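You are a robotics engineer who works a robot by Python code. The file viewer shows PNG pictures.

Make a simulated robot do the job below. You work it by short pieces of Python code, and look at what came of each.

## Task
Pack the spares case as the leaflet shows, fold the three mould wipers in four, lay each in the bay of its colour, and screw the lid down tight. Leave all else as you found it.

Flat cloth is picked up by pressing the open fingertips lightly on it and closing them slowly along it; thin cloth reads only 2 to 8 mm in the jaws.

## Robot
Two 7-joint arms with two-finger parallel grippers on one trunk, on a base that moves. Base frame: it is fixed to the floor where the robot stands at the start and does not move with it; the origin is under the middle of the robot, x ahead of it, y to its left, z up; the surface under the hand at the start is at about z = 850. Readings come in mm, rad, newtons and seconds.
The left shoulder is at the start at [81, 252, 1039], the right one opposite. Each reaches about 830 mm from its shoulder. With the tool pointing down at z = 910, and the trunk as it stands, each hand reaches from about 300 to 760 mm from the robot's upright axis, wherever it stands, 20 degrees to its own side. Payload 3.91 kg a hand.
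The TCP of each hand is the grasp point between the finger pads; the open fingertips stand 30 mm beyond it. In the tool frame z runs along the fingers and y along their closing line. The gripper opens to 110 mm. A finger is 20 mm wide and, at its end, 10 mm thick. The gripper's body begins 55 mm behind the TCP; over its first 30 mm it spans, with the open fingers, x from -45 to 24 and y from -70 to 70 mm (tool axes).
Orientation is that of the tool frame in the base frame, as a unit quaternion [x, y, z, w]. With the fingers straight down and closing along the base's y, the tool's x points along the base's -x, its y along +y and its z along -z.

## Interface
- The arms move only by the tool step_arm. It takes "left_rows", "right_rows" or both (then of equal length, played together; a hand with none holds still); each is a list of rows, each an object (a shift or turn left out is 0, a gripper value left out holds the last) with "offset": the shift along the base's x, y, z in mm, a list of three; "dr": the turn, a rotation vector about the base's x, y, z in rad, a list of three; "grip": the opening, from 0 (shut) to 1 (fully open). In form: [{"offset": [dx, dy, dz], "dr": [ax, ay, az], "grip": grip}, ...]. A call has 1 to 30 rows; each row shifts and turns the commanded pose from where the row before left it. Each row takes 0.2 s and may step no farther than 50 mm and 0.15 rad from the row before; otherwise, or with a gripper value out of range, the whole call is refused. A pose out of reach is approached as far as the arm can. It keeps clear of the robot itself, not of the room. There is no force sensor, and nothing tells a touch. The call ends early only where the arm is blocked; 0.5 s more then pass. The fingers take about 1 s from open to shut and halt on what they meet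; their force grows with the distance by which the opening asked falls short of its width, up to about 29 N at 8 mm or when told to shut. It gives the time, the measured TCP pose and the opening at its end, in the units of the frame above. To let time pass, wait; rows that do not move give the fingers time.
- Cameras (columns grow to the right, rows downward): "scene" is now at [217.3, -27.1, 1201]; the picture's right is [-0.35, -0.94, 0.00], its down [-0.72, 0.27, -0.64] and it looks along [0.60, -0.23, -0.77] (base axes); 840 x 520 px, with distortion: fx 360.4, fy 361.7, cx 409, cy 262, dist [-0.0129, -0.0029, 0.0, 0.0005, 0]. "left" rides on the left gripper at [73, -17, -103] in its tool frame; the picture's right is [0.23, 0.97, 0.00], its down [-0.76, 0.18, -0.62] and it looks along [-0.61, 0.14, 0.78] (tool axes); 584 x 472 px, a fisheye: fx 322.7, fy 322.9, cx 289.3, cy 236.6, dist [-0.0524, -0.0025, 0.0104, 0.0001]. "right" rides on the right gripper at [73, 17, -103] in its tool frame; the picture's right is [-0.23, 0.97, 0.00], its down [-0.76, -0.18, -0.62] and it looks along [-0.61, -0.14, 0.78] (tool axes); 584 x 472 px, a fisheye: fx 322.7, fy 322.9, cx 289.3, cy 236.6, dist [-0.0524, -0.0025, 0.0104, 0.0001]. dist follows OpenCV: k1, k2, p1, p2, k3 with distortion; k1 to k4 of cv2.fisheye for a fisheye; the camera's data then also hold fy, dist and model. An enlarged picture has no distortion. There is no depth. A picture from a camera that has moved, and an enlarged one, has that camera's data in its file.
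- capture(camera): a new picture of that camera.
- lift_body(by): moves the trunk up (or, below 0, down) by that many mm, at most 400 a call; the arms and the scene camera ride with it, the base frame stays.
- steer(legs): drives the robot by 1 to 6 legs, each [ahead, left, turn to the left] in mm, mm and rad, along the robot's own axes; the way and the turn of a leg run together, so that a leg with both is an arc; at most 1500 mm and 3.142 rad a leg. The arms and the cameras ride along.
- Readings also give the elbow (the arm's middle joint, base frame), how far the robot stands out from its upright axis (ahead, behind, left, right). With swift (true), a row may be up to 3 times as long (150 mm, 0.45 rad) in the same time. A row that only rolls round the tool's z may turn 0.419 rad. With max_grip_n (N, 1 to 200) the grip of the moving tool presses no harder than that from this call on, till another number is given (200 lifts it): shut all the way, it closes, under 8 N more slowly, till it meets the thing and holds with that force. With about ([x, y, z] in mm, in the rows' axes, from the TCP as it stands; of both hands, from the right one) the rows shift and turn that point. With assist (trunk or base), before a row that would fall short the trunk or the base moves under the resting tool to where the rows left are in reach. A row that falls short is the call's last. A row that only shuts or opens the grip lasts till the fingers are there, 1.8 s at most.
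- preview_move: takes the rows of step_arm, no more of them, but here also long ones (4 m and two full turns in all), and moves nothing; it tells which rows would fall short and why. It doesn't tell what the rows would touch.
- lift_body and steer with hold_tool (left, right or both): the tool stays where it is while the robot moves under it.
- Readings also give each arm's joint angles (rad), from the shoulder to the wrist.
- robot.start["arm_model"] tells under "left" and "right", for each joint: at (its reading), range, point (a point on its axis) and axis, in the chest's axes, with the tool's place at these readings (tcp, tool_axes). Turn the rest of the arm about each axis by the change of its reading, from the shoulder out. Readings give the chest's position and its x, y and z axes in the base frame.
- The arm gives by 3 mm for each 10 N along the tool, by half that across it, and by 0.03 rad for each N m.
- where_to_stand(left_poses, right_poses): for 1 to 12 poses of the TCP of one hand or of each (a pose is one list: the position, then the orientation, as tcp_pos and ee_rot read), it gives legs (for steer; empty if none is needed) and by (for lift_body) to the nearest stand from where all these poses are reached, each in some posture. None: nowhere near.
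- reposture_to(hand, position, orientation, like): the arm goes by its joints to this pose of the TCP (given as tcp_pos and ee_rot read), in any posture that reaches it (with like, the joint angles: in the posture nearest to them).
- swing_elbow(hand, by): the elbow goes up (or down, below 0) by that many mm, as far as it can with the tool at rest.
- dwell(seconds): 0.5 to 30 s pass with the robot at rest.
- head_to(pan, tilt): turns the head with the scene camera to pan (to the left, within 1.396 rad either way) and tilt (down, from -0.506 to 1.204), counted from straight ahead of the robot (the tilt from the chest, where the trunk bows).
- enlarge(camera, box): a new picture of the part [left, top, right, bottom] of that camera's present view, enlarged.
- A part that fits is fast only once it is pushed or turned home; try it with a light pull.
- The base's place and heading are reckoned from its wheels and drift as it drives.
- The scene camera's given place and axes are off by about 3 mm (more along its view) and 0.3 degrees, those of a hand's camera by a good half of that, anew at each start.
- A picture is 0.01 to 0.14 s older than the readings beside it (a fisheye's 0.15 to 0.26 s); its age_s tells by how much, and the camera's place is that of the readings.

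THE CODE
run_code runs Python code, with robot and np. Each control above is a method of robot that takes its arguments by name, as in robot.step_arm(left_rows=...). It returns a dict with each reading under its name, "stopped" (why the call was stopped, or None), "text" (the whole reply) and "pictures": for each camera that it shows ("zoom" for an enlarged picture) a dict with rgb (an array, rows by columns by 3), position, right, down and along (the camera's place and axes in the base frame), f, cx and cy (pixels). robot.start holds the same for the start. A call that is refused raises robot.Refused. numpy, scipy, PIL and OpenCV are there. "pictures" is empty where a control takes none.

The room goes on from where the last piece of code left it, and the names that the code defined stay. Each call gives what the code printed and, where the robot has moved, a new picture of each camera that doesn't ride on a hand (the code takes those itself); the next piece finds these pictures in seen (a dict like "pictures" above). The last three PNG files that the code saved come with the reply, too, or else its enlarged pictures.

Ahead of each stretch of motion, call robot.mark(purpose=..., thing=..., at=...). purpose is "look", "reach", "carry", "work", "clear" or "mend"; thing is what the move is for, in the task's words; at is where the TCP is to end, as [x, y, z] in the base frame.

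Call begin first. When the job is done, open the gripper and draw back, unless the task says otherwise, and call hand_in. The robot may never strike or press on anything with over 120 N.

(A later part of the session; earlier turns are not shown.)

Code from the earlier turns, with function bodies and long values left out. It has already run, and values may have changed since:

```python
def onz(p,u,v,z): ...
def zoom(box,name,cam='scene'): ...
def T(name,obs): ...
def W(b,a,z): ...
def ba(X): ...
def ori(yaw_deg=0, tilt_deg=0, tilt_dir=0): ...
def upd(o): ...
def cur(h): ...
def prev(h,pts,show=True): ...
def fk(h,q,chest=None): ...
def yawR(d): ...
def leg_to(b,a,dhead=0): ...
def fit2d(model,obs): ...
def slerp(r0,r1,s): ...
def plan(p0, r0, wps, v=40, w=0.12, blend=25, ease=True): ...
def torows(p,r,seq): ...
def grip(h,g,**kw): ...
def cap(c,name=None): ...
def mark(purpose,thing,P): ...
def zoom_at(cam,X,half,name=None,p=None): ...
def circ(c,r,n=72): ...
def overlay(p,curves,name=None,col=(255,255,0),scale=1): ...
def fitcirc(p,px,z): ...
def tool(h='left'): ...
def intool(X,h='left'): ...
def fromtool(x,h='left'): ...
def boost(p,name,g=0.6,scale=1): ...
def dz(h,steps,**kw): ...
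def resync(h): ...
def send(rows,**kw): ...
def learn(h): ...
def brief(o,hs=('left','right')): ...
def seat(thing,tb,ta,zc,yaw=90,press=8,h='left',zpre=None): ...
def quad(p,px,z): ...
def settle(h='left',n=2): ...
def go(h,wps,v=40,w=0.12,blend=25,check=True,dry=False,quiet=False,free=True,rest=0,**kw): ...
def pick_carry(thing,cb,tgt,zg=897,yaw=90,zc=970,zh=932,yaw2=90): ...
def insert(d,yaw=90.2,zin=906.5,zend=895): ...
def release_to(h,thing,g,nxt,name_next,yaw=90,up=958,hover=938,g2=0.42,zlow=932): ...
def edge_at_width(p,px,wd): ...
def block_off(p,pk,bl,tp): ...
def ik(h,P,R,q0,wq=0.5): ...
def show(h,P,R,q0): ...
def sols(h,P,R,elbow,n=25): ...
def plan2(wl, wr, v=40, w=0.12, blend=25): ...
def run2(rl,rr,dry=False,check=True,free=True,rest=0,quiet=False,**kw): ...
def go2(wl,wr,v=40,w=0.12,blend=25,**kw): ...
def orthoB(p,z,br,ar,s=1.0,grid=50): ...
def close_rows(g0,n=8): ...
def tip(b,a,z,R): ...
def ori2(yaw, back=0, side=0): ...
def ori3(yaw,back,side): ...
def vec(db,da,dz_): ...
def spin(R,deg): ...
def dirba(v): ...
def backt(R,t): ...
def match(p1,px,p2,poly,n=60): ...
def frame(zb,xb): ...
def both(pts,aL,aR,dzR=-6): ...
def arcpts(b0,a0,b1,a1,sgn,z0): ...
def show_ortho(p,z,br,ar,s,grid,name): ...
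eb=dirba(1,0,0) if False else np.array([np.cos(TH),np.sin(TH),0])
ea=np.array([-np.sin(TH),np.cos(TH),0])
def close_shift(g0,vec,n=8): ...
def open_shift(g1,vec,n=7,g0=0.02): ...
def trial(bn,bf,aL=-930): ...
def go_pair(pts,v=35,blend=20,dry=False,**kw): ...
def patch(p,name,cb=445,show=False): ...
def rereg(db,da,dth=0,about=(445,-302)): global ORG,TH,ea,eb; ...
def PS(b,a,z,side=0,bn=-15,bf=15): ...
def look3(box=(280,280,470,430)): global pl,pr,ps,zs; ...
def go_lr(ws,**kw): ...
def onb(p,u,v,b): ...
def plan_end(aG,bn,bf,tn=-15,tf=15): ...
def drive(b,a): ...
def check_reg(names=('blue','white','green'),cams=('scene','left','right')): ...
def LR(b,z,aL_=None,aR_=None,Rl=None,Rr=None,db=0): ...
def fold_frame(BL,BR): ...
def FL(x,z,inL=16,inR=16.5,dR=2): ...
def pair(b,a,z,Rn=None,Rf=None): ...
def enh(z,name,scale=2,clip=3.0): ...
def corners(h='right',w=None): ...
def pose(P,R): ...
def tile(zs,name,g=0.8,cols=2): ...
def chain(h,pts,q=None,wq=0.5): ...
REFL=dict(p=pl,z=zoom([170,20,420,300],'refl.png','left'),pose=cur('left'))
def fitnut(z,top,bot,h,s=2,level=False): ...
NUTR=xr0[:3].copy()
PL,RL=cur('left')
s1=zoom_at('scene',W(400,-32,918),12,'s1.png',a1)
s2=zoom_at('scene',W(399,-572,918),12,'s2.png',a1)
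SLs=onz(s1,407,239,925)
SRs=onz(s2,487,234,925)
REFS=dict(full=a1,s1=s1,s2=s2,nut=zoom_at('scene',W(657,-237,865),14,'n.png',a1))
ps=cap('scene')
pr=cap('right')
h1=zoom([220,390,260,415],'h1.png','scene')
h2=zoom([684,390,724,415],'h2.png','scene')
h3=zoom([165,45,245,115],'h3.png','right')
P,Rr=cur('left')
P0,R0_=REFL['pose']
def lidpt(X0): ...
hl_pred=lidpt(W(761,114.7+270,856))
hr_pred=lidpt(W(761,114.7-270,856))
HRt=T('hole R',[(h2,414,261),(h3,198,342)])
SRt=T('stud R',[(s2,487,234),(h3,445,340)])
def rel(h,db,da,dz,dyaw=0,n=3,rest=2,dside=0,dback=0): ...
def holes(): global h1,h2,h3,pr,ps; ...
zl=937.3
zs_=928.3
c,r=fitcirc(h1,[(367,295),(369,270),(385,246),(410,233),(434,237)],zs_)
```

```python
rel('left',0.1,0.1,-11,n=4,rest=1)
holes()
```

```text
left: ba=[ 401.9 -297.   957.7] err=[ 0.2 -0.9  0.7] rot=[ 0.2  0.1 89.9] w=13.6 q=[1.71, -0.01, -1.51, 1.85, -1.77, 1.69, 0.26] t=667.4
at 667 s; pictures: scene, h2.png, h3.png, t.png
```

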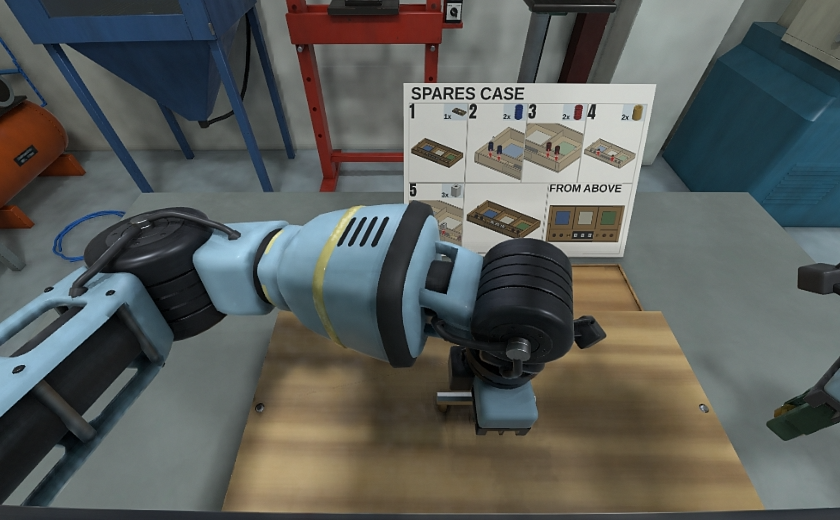

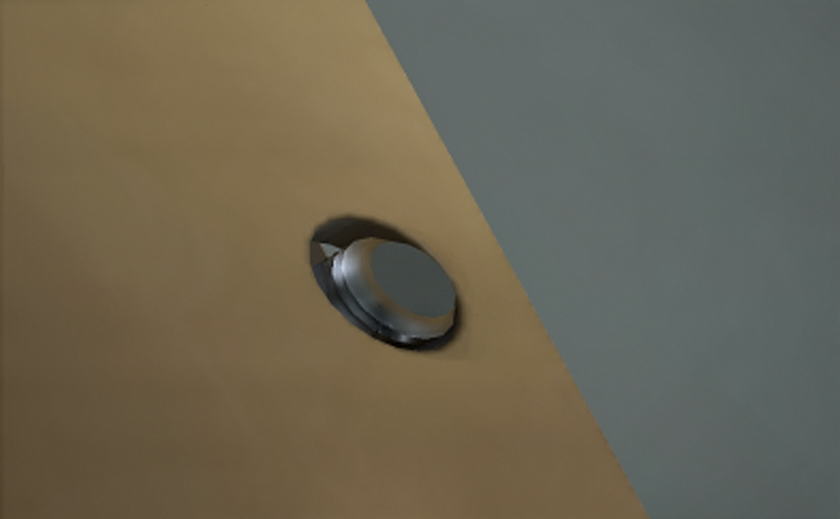

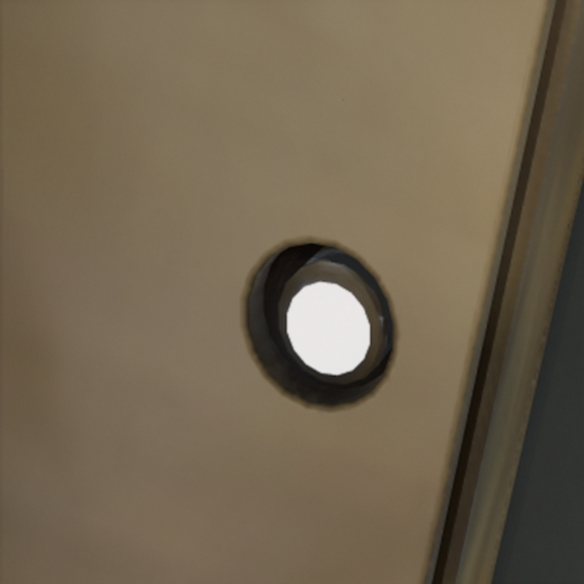

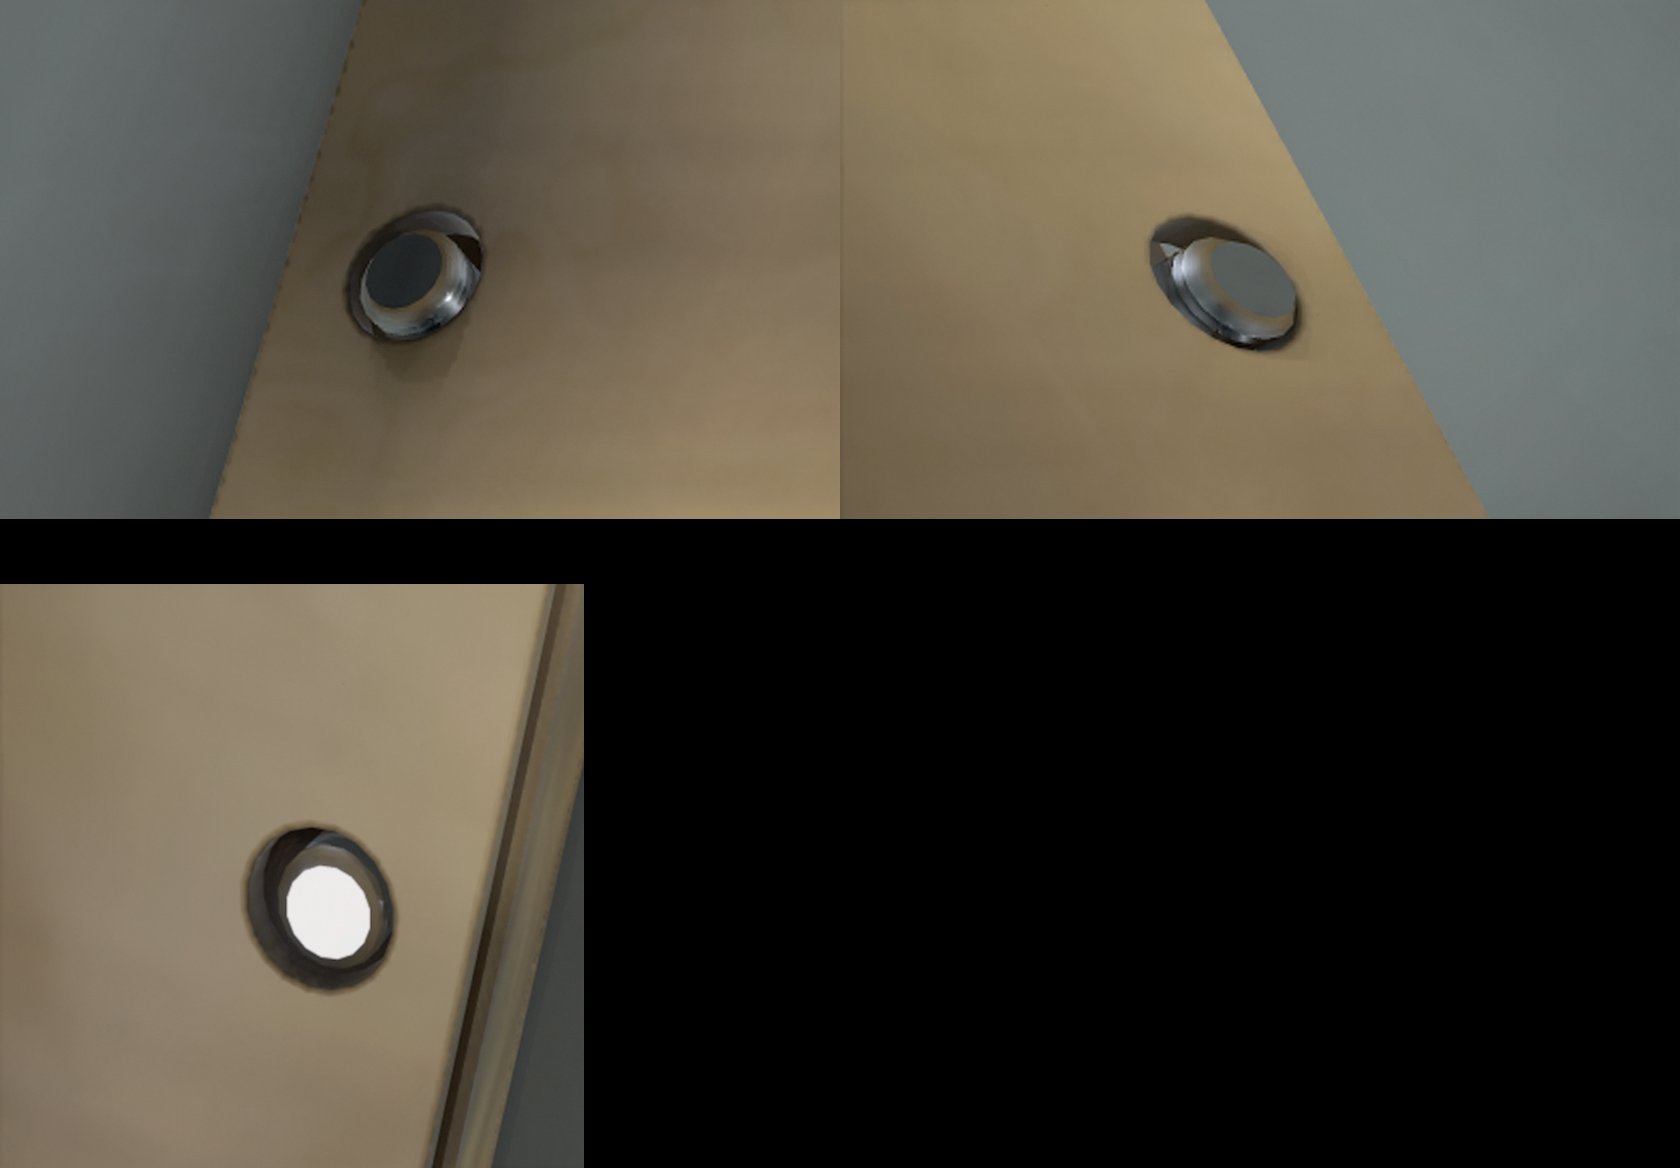

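```python
rel('left',0,0,-13.5,n=4,rest=2)
holes()
```

```text
left: ba=[ 402.1 -296.6  945.9] err=[ 0.3 -0.5  2.4] rot=[ 0.3  0.  89.9] w=13.6 q=[1.69, -0.01, -1.53, 1.84, -1.79, 1.68, 0.26] t=668.7
at 669 s; pictures: scene, h2.png, h3.png, t.png
```

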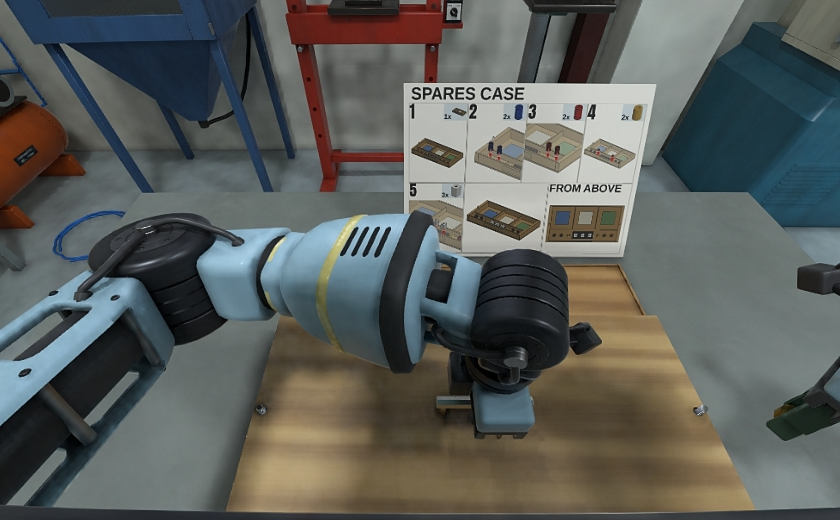

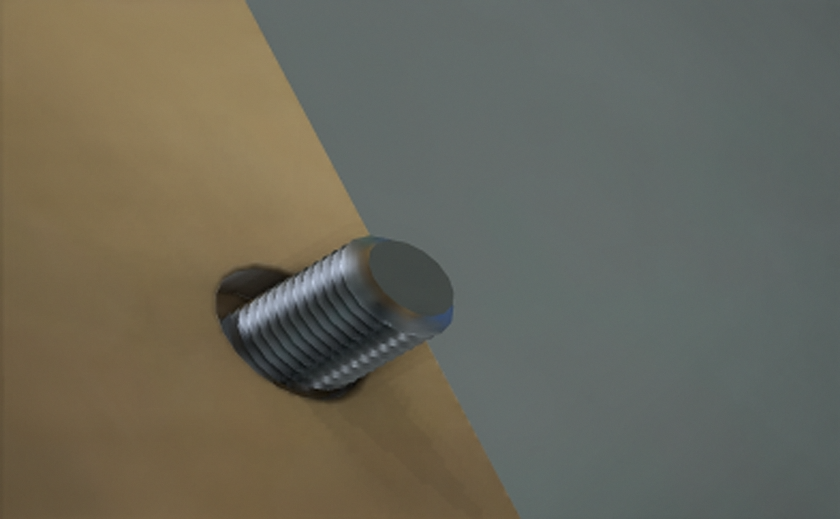

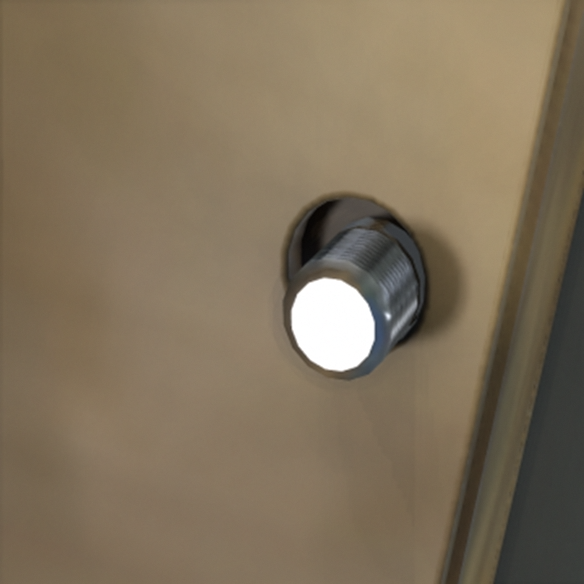

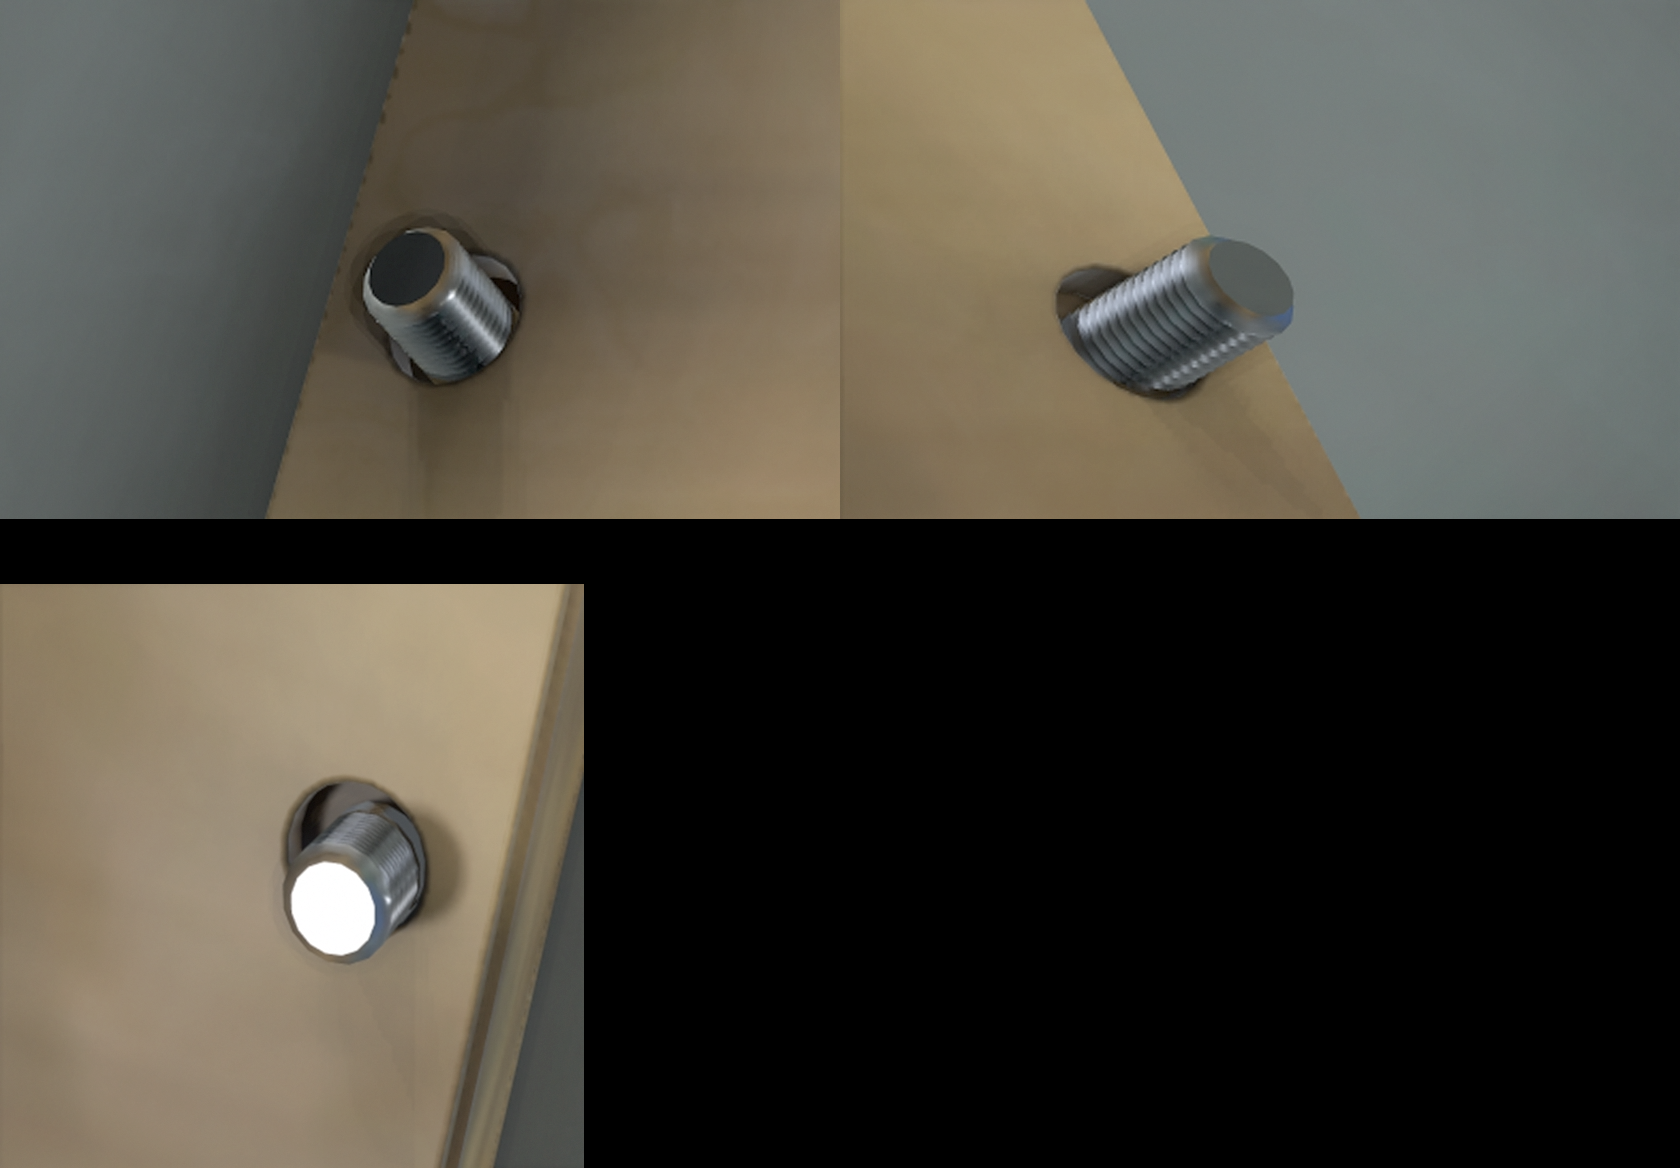

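```python
zn=REFS['nut']
nvl=[(423,168),(483,179),(529,213),(547,262),(532,311),(487,345),(426,358),(363,346),(317,311),(298,263),(314,214),(360,180)]
pts=np.array([ba(onz(zn,u,v,869.5)) for u,v in nvl]); c=pts.mean(0); print(c,np.linalg.norm(pts-c,axis=1).mean(),np.degrees(np.arctan2(pts[:,1]-c[1],pts[:,0]-c[0]))[:4])
print('left wall inner foot',ba(onz(zn,224,400,854.5)),'far wall foot',ba(onz(zn,650,187,854.5)))
for zz in (858,860,862,864): print(zz,'far wall top edges',ba(onz(zn,650,145,zz)),ba(onz(zn,650,160,zz)),'left top',ba(onz(zn,181,400,zz)),ba(onz(zn,212,400,zz)))
pl=cap('left'); n2=zoom([0,110,70,180],'n2.png','left'); boost(n2,'n2.png',0.7,1.5); boost(zn,'zn.png',0.6,1.5)
SRr=onz(h3,333,325,927.5); print('stud R by right cam',ba(SRr))
```

```text
[ 654.8 -237.   869.5] 14.824341147058446 [ -1.2 -30.1 -59.4 -90. ]
left wall inner foot [ 645.5 -213.2  854.5] far wall foot [ 679.3 -266.2  854.5]
858 far wall top edges [ 683.1 -266.2  858. ] [ 680.7 -266.1  858. ] left top [ 642.8 -208.1  858. ] [ 642.8 -211.8  858. ]
860 far wall top edges [ 681.4 -266.   860. ] [ 679.  -265.9  860. ] left top [ 641.2 -208.1  860. ] [ 641.3 -211.8  860. ]
862 far wall top edges [ 679.7 -265.8  862. ] [ 677.3 -265.7  862. ] left top [ 639.7 -208.1  862. ] [ 639.7 -211.8  862. ]
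864 far wall top edges [ 678.  -265.6  864. ] [ 675.6 -265.5  864. ] left top [ 638.1 -208.1  864. ] [ 638.1 -211.8  864. ]
stud R by right cam [ 400.1 -568.3  927.5]
at 669 s; pictures: n2.png, zn.png
```

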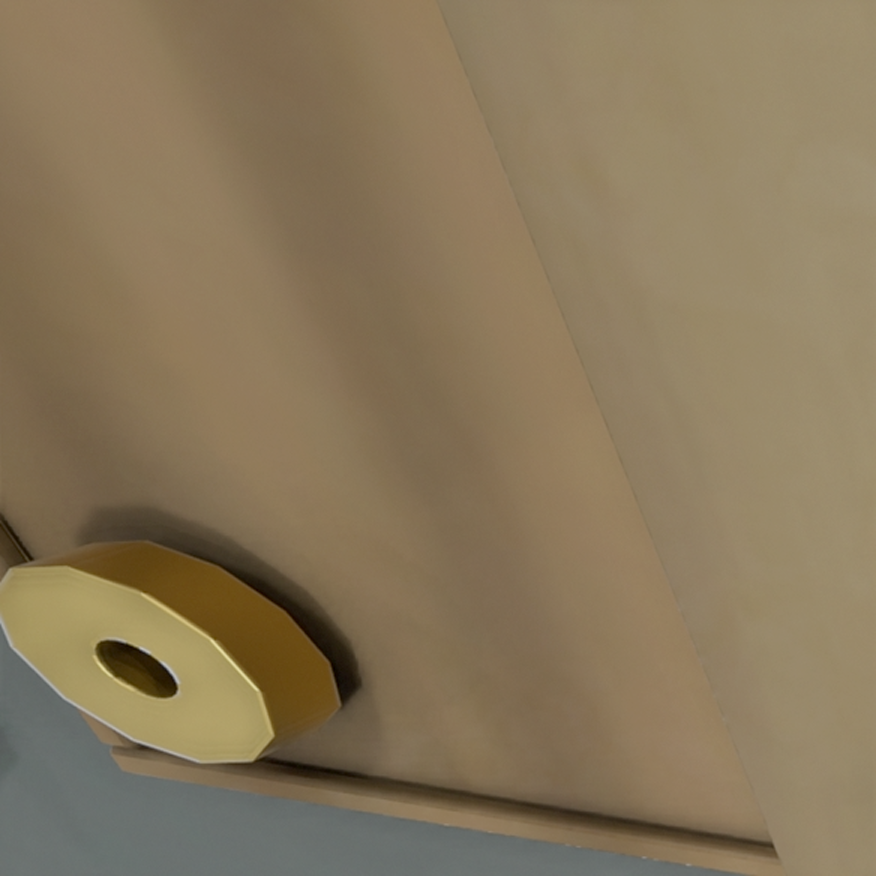

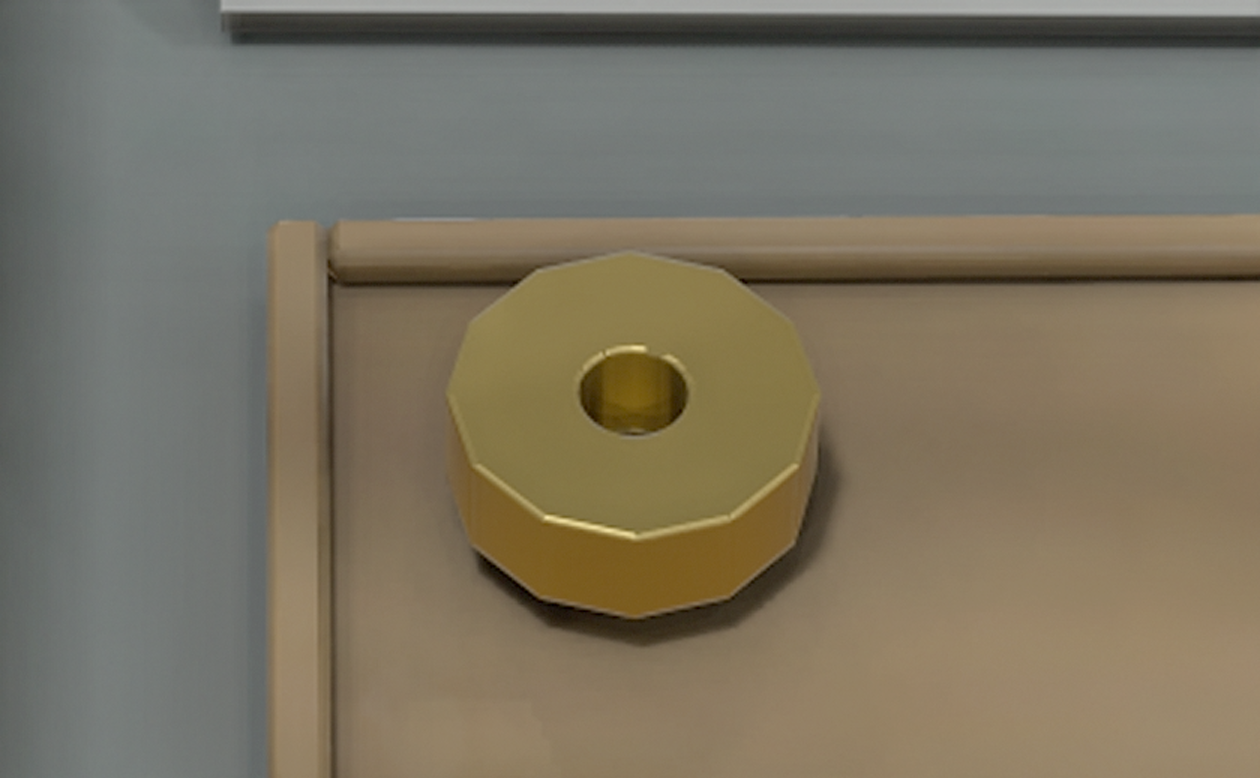

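```python
mark('clear','lid',W(402,-297,995))
o=send({'left':[{'offset':[0,0,0.6],'grip':0.22},{'offset':[0,0,0.6],'grip':0.32},{'offset':[0,0,0],'grip':0.38}]})
resync('right')
PR,RR=cur('right'); Rs=ori(214)
tgt=np.r_[SRr[:2],0]-Rs.apply([NUTR[0],NUTR[1],0]); tgt[2]=927.5+31.8+20
mark('reach','left thumb nut',W(657.5,-235.6,890.5))
rl,rr=plan2([(W(402,-297,1000),RL,0.4),(W(610,-245,995),ori(152),0.4),(W(657.5,-235.6,925),ori(165),0.4)],[(tgt,Rs,None)],v=30,w=0.145,blend=30)
print(len(rl)); run2(rl,rr,rest=2)
pl=cap('left'); pr=cap('right'); ps=cap('scene')
b1=zoom([235,115,335,215],'b1.png','left'); b2=zoom([240,115,340,235],'b2.png','right'); tile([b1,b2],'t.png',0.7)
```

```text
14
left: ba=[ 656.3 -237.   924.5] err=[-1.2 -1.4 -0.5] rot=[  0.2   0.  165. ] w=44.7 q=[1.75, -0.03, -1.48, 0.93, -1.77, 1.54, 0.7] t=673.5
right: ba=[ 402.3 -568.5  978.9] err=[-0.1 -0.1 -0.4] rot=[   0.3   -0.4 -146. ] w=27.0 q=[1.44, 1.46, -1.13, 2.39, 1.49, -1.57, -2.81] t=673.5
at 674 s; pictures: scene, b1.png, b2.png, t.png
```

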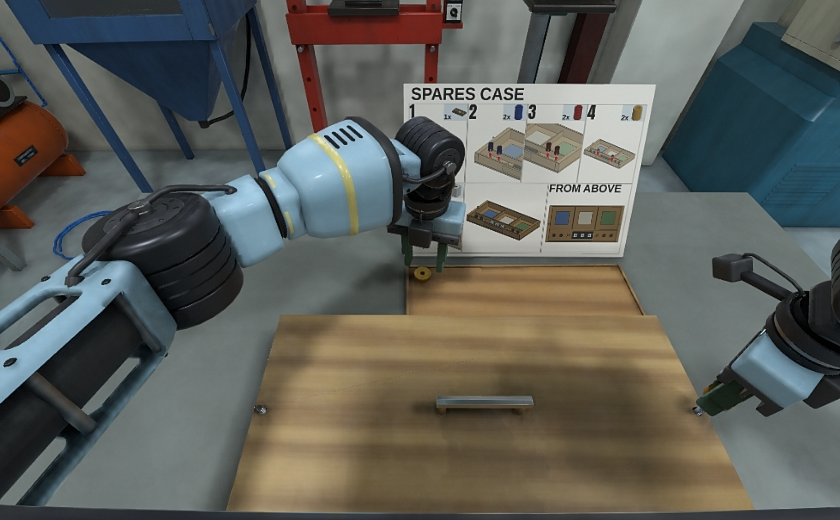

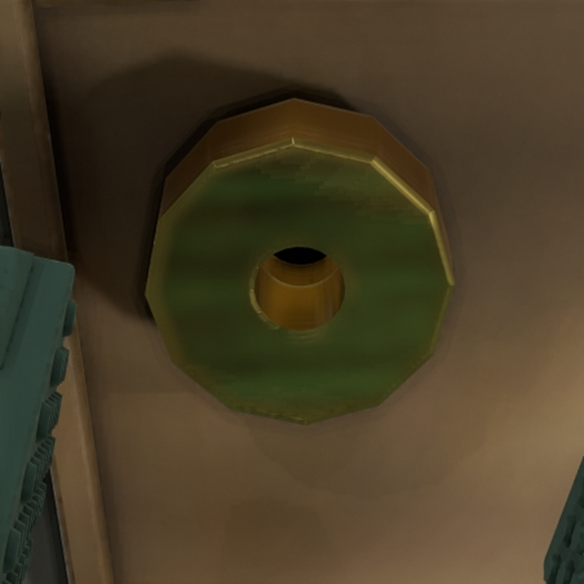

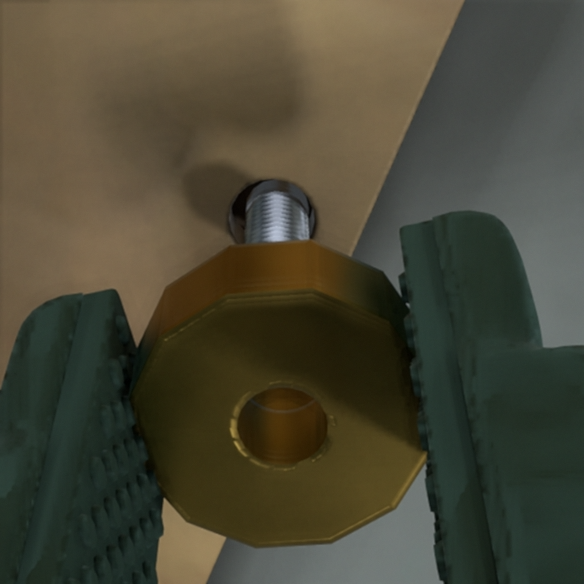

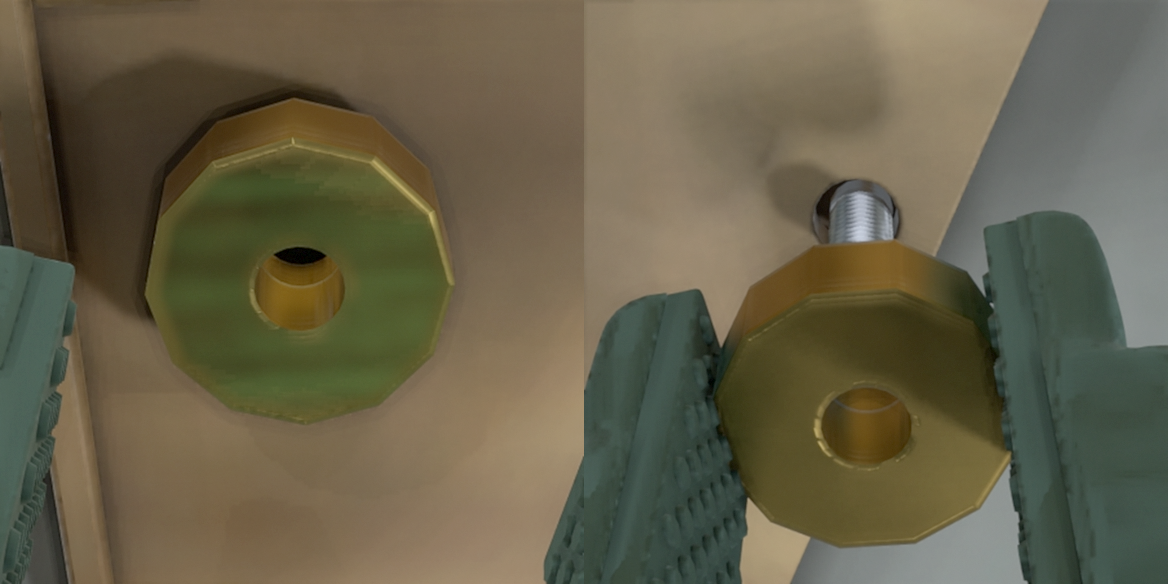

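```python
nvl2=[(293,139),(375,157),(435,209),(454,284),(433,354),(380,404),(305,423),(229,408),(170,360),(145,291),(159,218),(213,161)]
for zz in (868,869.5,871):
    pts=np.array([ba(onz(b1,u,v,zz)) for u,v in nvl2]); c=pts.mean(0); print(c,np.linalg.norm(pts-c,axis=1).mean(),np.degrees(np.arctan2(pts[:,1]-c[1],pts[:,0]-c[0]))[:4])
b3=zoom([268,143,306,175],'b3.png','right'); b4=zoom([255,160,325,240],'b4.png','right'); s3=zoom([680,380,740,420],'s3.png','scene')
boost(b3,'b3.png',0.7,1.5); boost(b4,'b4.png',0.6,2); boost(s3,'s3.png',0.7,1.5)
```

```text
[ 654.7 -234.1  868. ] 15.16563349971392 [ -0.1 -30.5 -60.  -90.5]
[ 655.4 -234.1  869.5] 15.021928823468988 [ -0.1 -30.5 -60.  -90.5]
[ 656.1 -234.2  871. ] 14.878224147224039 [ -0.1 -30.5 -60.  -90.5]
at 674 s; pictures: b3.png, b4.png, s3.png
```

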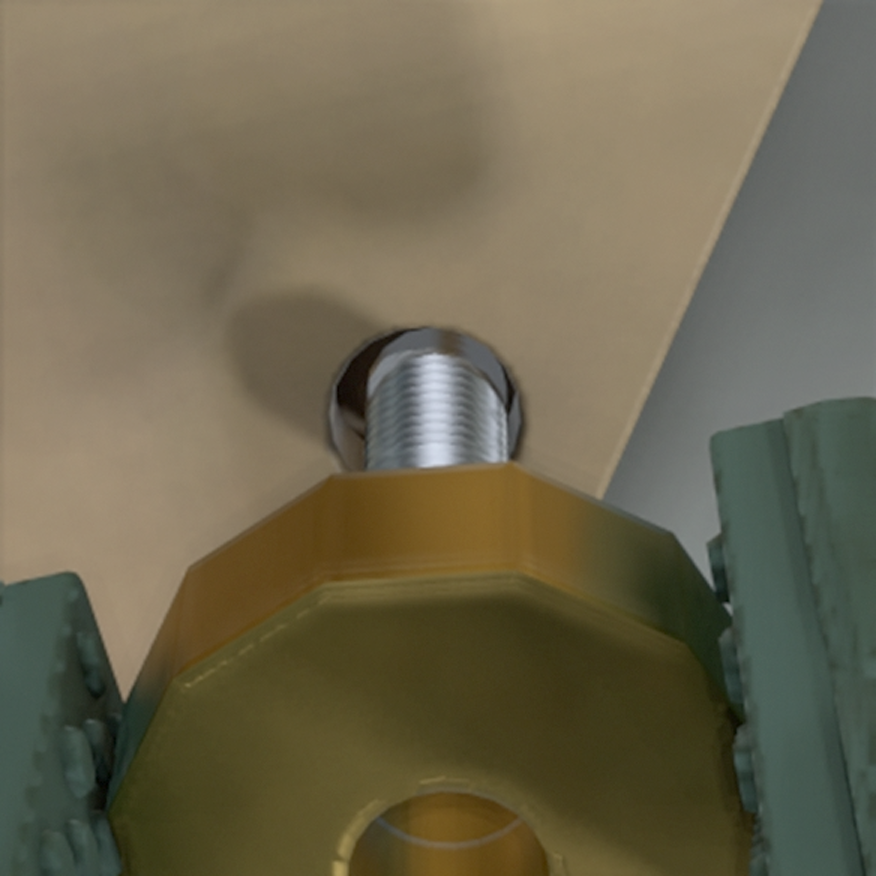

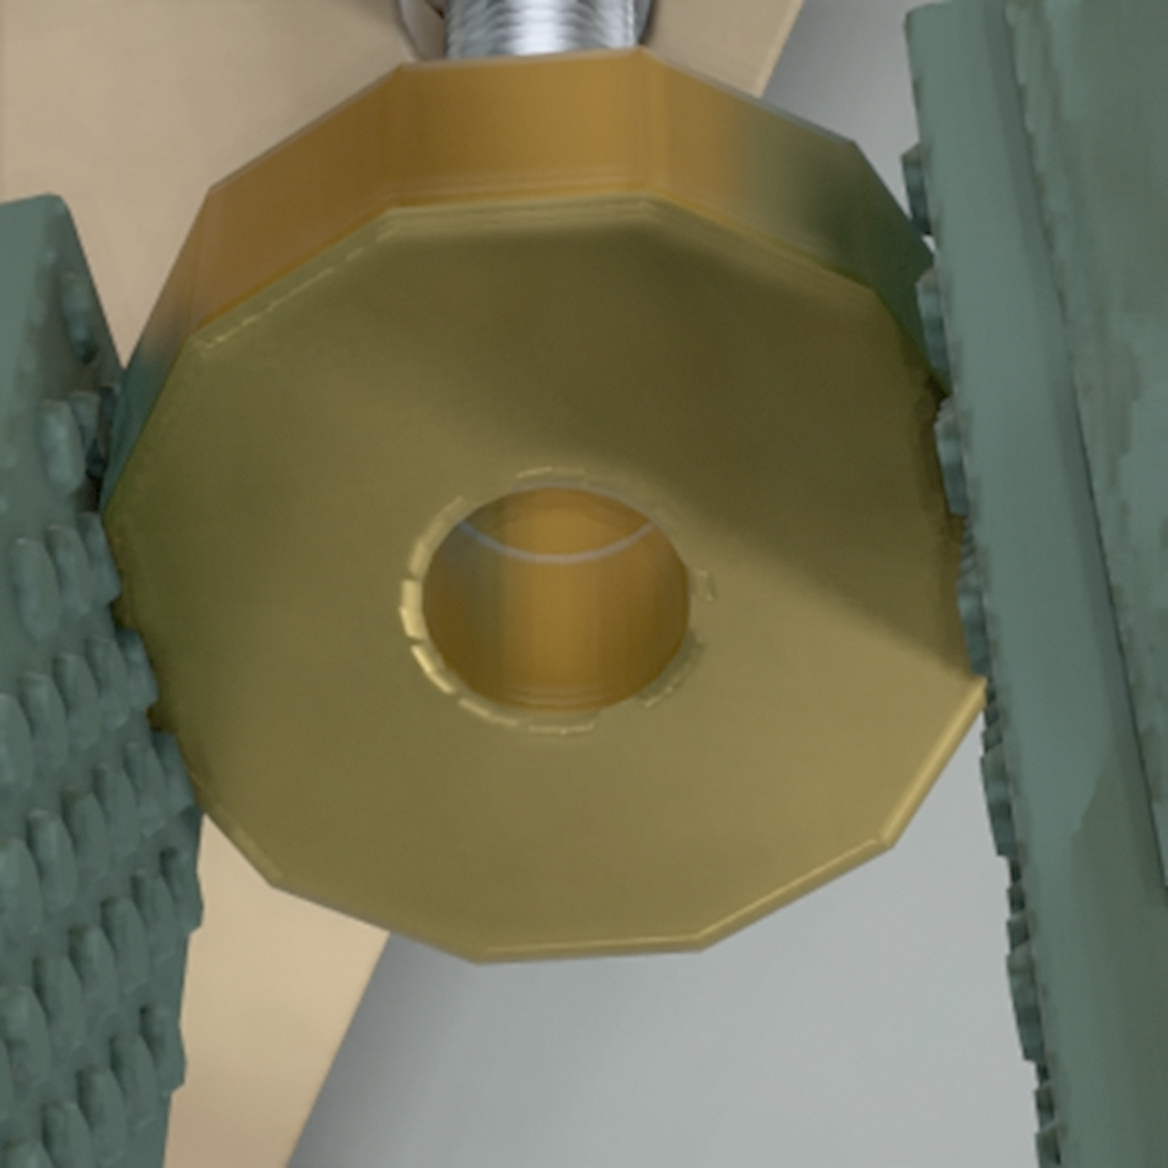

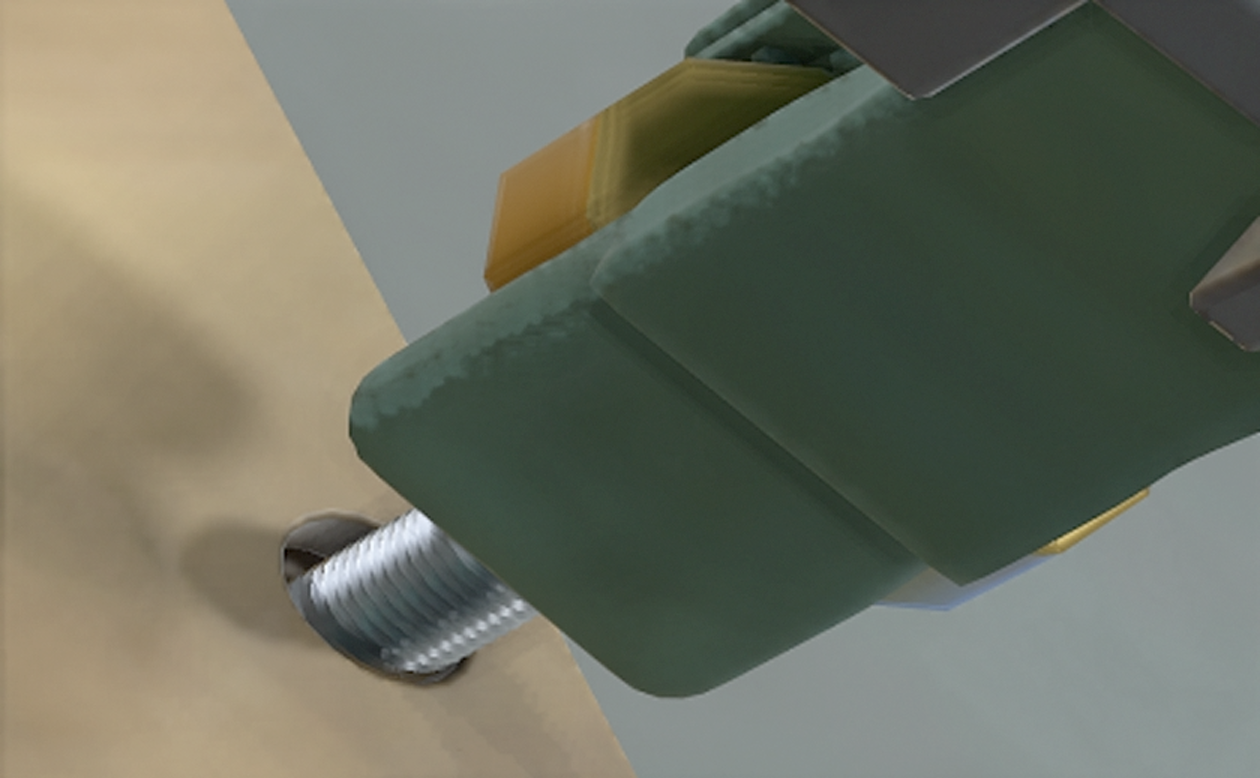

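```python
P,Rr=cur('right'); N=P+Rr.apply(NUTR+[0,0,15]); print('nut bottom',ba(N))
hc,r=fitcirc(b3,[(u/1.5,v/1.5) for u,v in [(328,420),(338,375),(375,338),(425,326),(475,337),(512,372),(525,415),(515,455),(338,460)]],914); print('hole',ba(hc),r)
print('stud foot',ba(onz(b3,438/1.5,418/1.5,914)))
hc0,r0=fitcirc(h3,[(283,262),(295,218),(320,197),(347,192),(385,205),(415,237),(427,280),(420,325)],914); print('hole before',ba(hc0),r0,'stud-hole',ba(SRr)-ba(hc0))
print('stud by hole',ba(hc)+ba(SRr)-ba(hc0))
print('tool axis',Rr.apply([0,0,1])@eb,Rr.apply([0,0,1])@ea)
```

```text
nut bottom [ 400.2 -568.5  947.1]
hole [ 401.6 -567.3  914. ] 5.405946625422618
stud foot [ 401.9 -567.9  914. ]
hole before [ 400.8 -567.4  914. ] 5.514852012256216 stud-hole [-0.6 -0.8 13.5]
stud by hole [ 401.  -568.2  927.5]
tool axis 0.00522488071306773 -0.004971573030337472
at 674 s; pictures: none, as the robot has not moved
```

```python
def relrows(db,da,dz,n,g=None,front=2):
    rows=[]
    for i in range(n):
        d=np.array([0,0,dz/n])+((eb*db+ea*da)/front if i<front else 0)
        r={'offset':[float(x) for x in d]}
        if g is not None: r['grip']=g
        rows.append(r)
    return rows
Z=[{'offset':[0,0,0]}]
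mark('carry','right thumb nut',cur('right')[0]+eb*0.9+ea*0.35-[0,0,23])
o=send({'left':relrows(-0.5,4.2,-33.7,5,0.36)+Z,'right':relrows(0.9,0.35,-16,3)+relrows(0,0,-7,3)}); 
o=send({'left':close_rows(0.36,3)+Z*2}); brief(o)
pl=cap('left'); pr=cap('right')
b1=zoom([255,160,325,240],'b1.png','left'); b4=zoom([255,160,325,240],'b4.png','right'); s3=zoom([675,385,735,425],'s3.png','scene')
boost(b1,'b1.png',0.6,2); boost(b4,'b4.png',0.6,2); boost(s3,'s3.png',0.7,1.5)
```

```text
left: ba=[ 654.6 -232.4  889.8] err=[-2.  -0.5 -1.3] rot=[  0.2   0.2 164.9] w=28.8 q=[1.7, -0.03, -1.51, 0.91, -1.8, 1.48, 0.68] right: ba=[ 405.6 -567.2  959.6] err=[2.3 0.9 3.5] rot=[   0.3   -0.4 -146. ] w=27.0 q=[1.4, 1.44, -1.16, 2.38, 1.43, -1.54, -2.81] t=676.6
at 677 s; pictures: scene, b1.png, b4.png, s3.png
```

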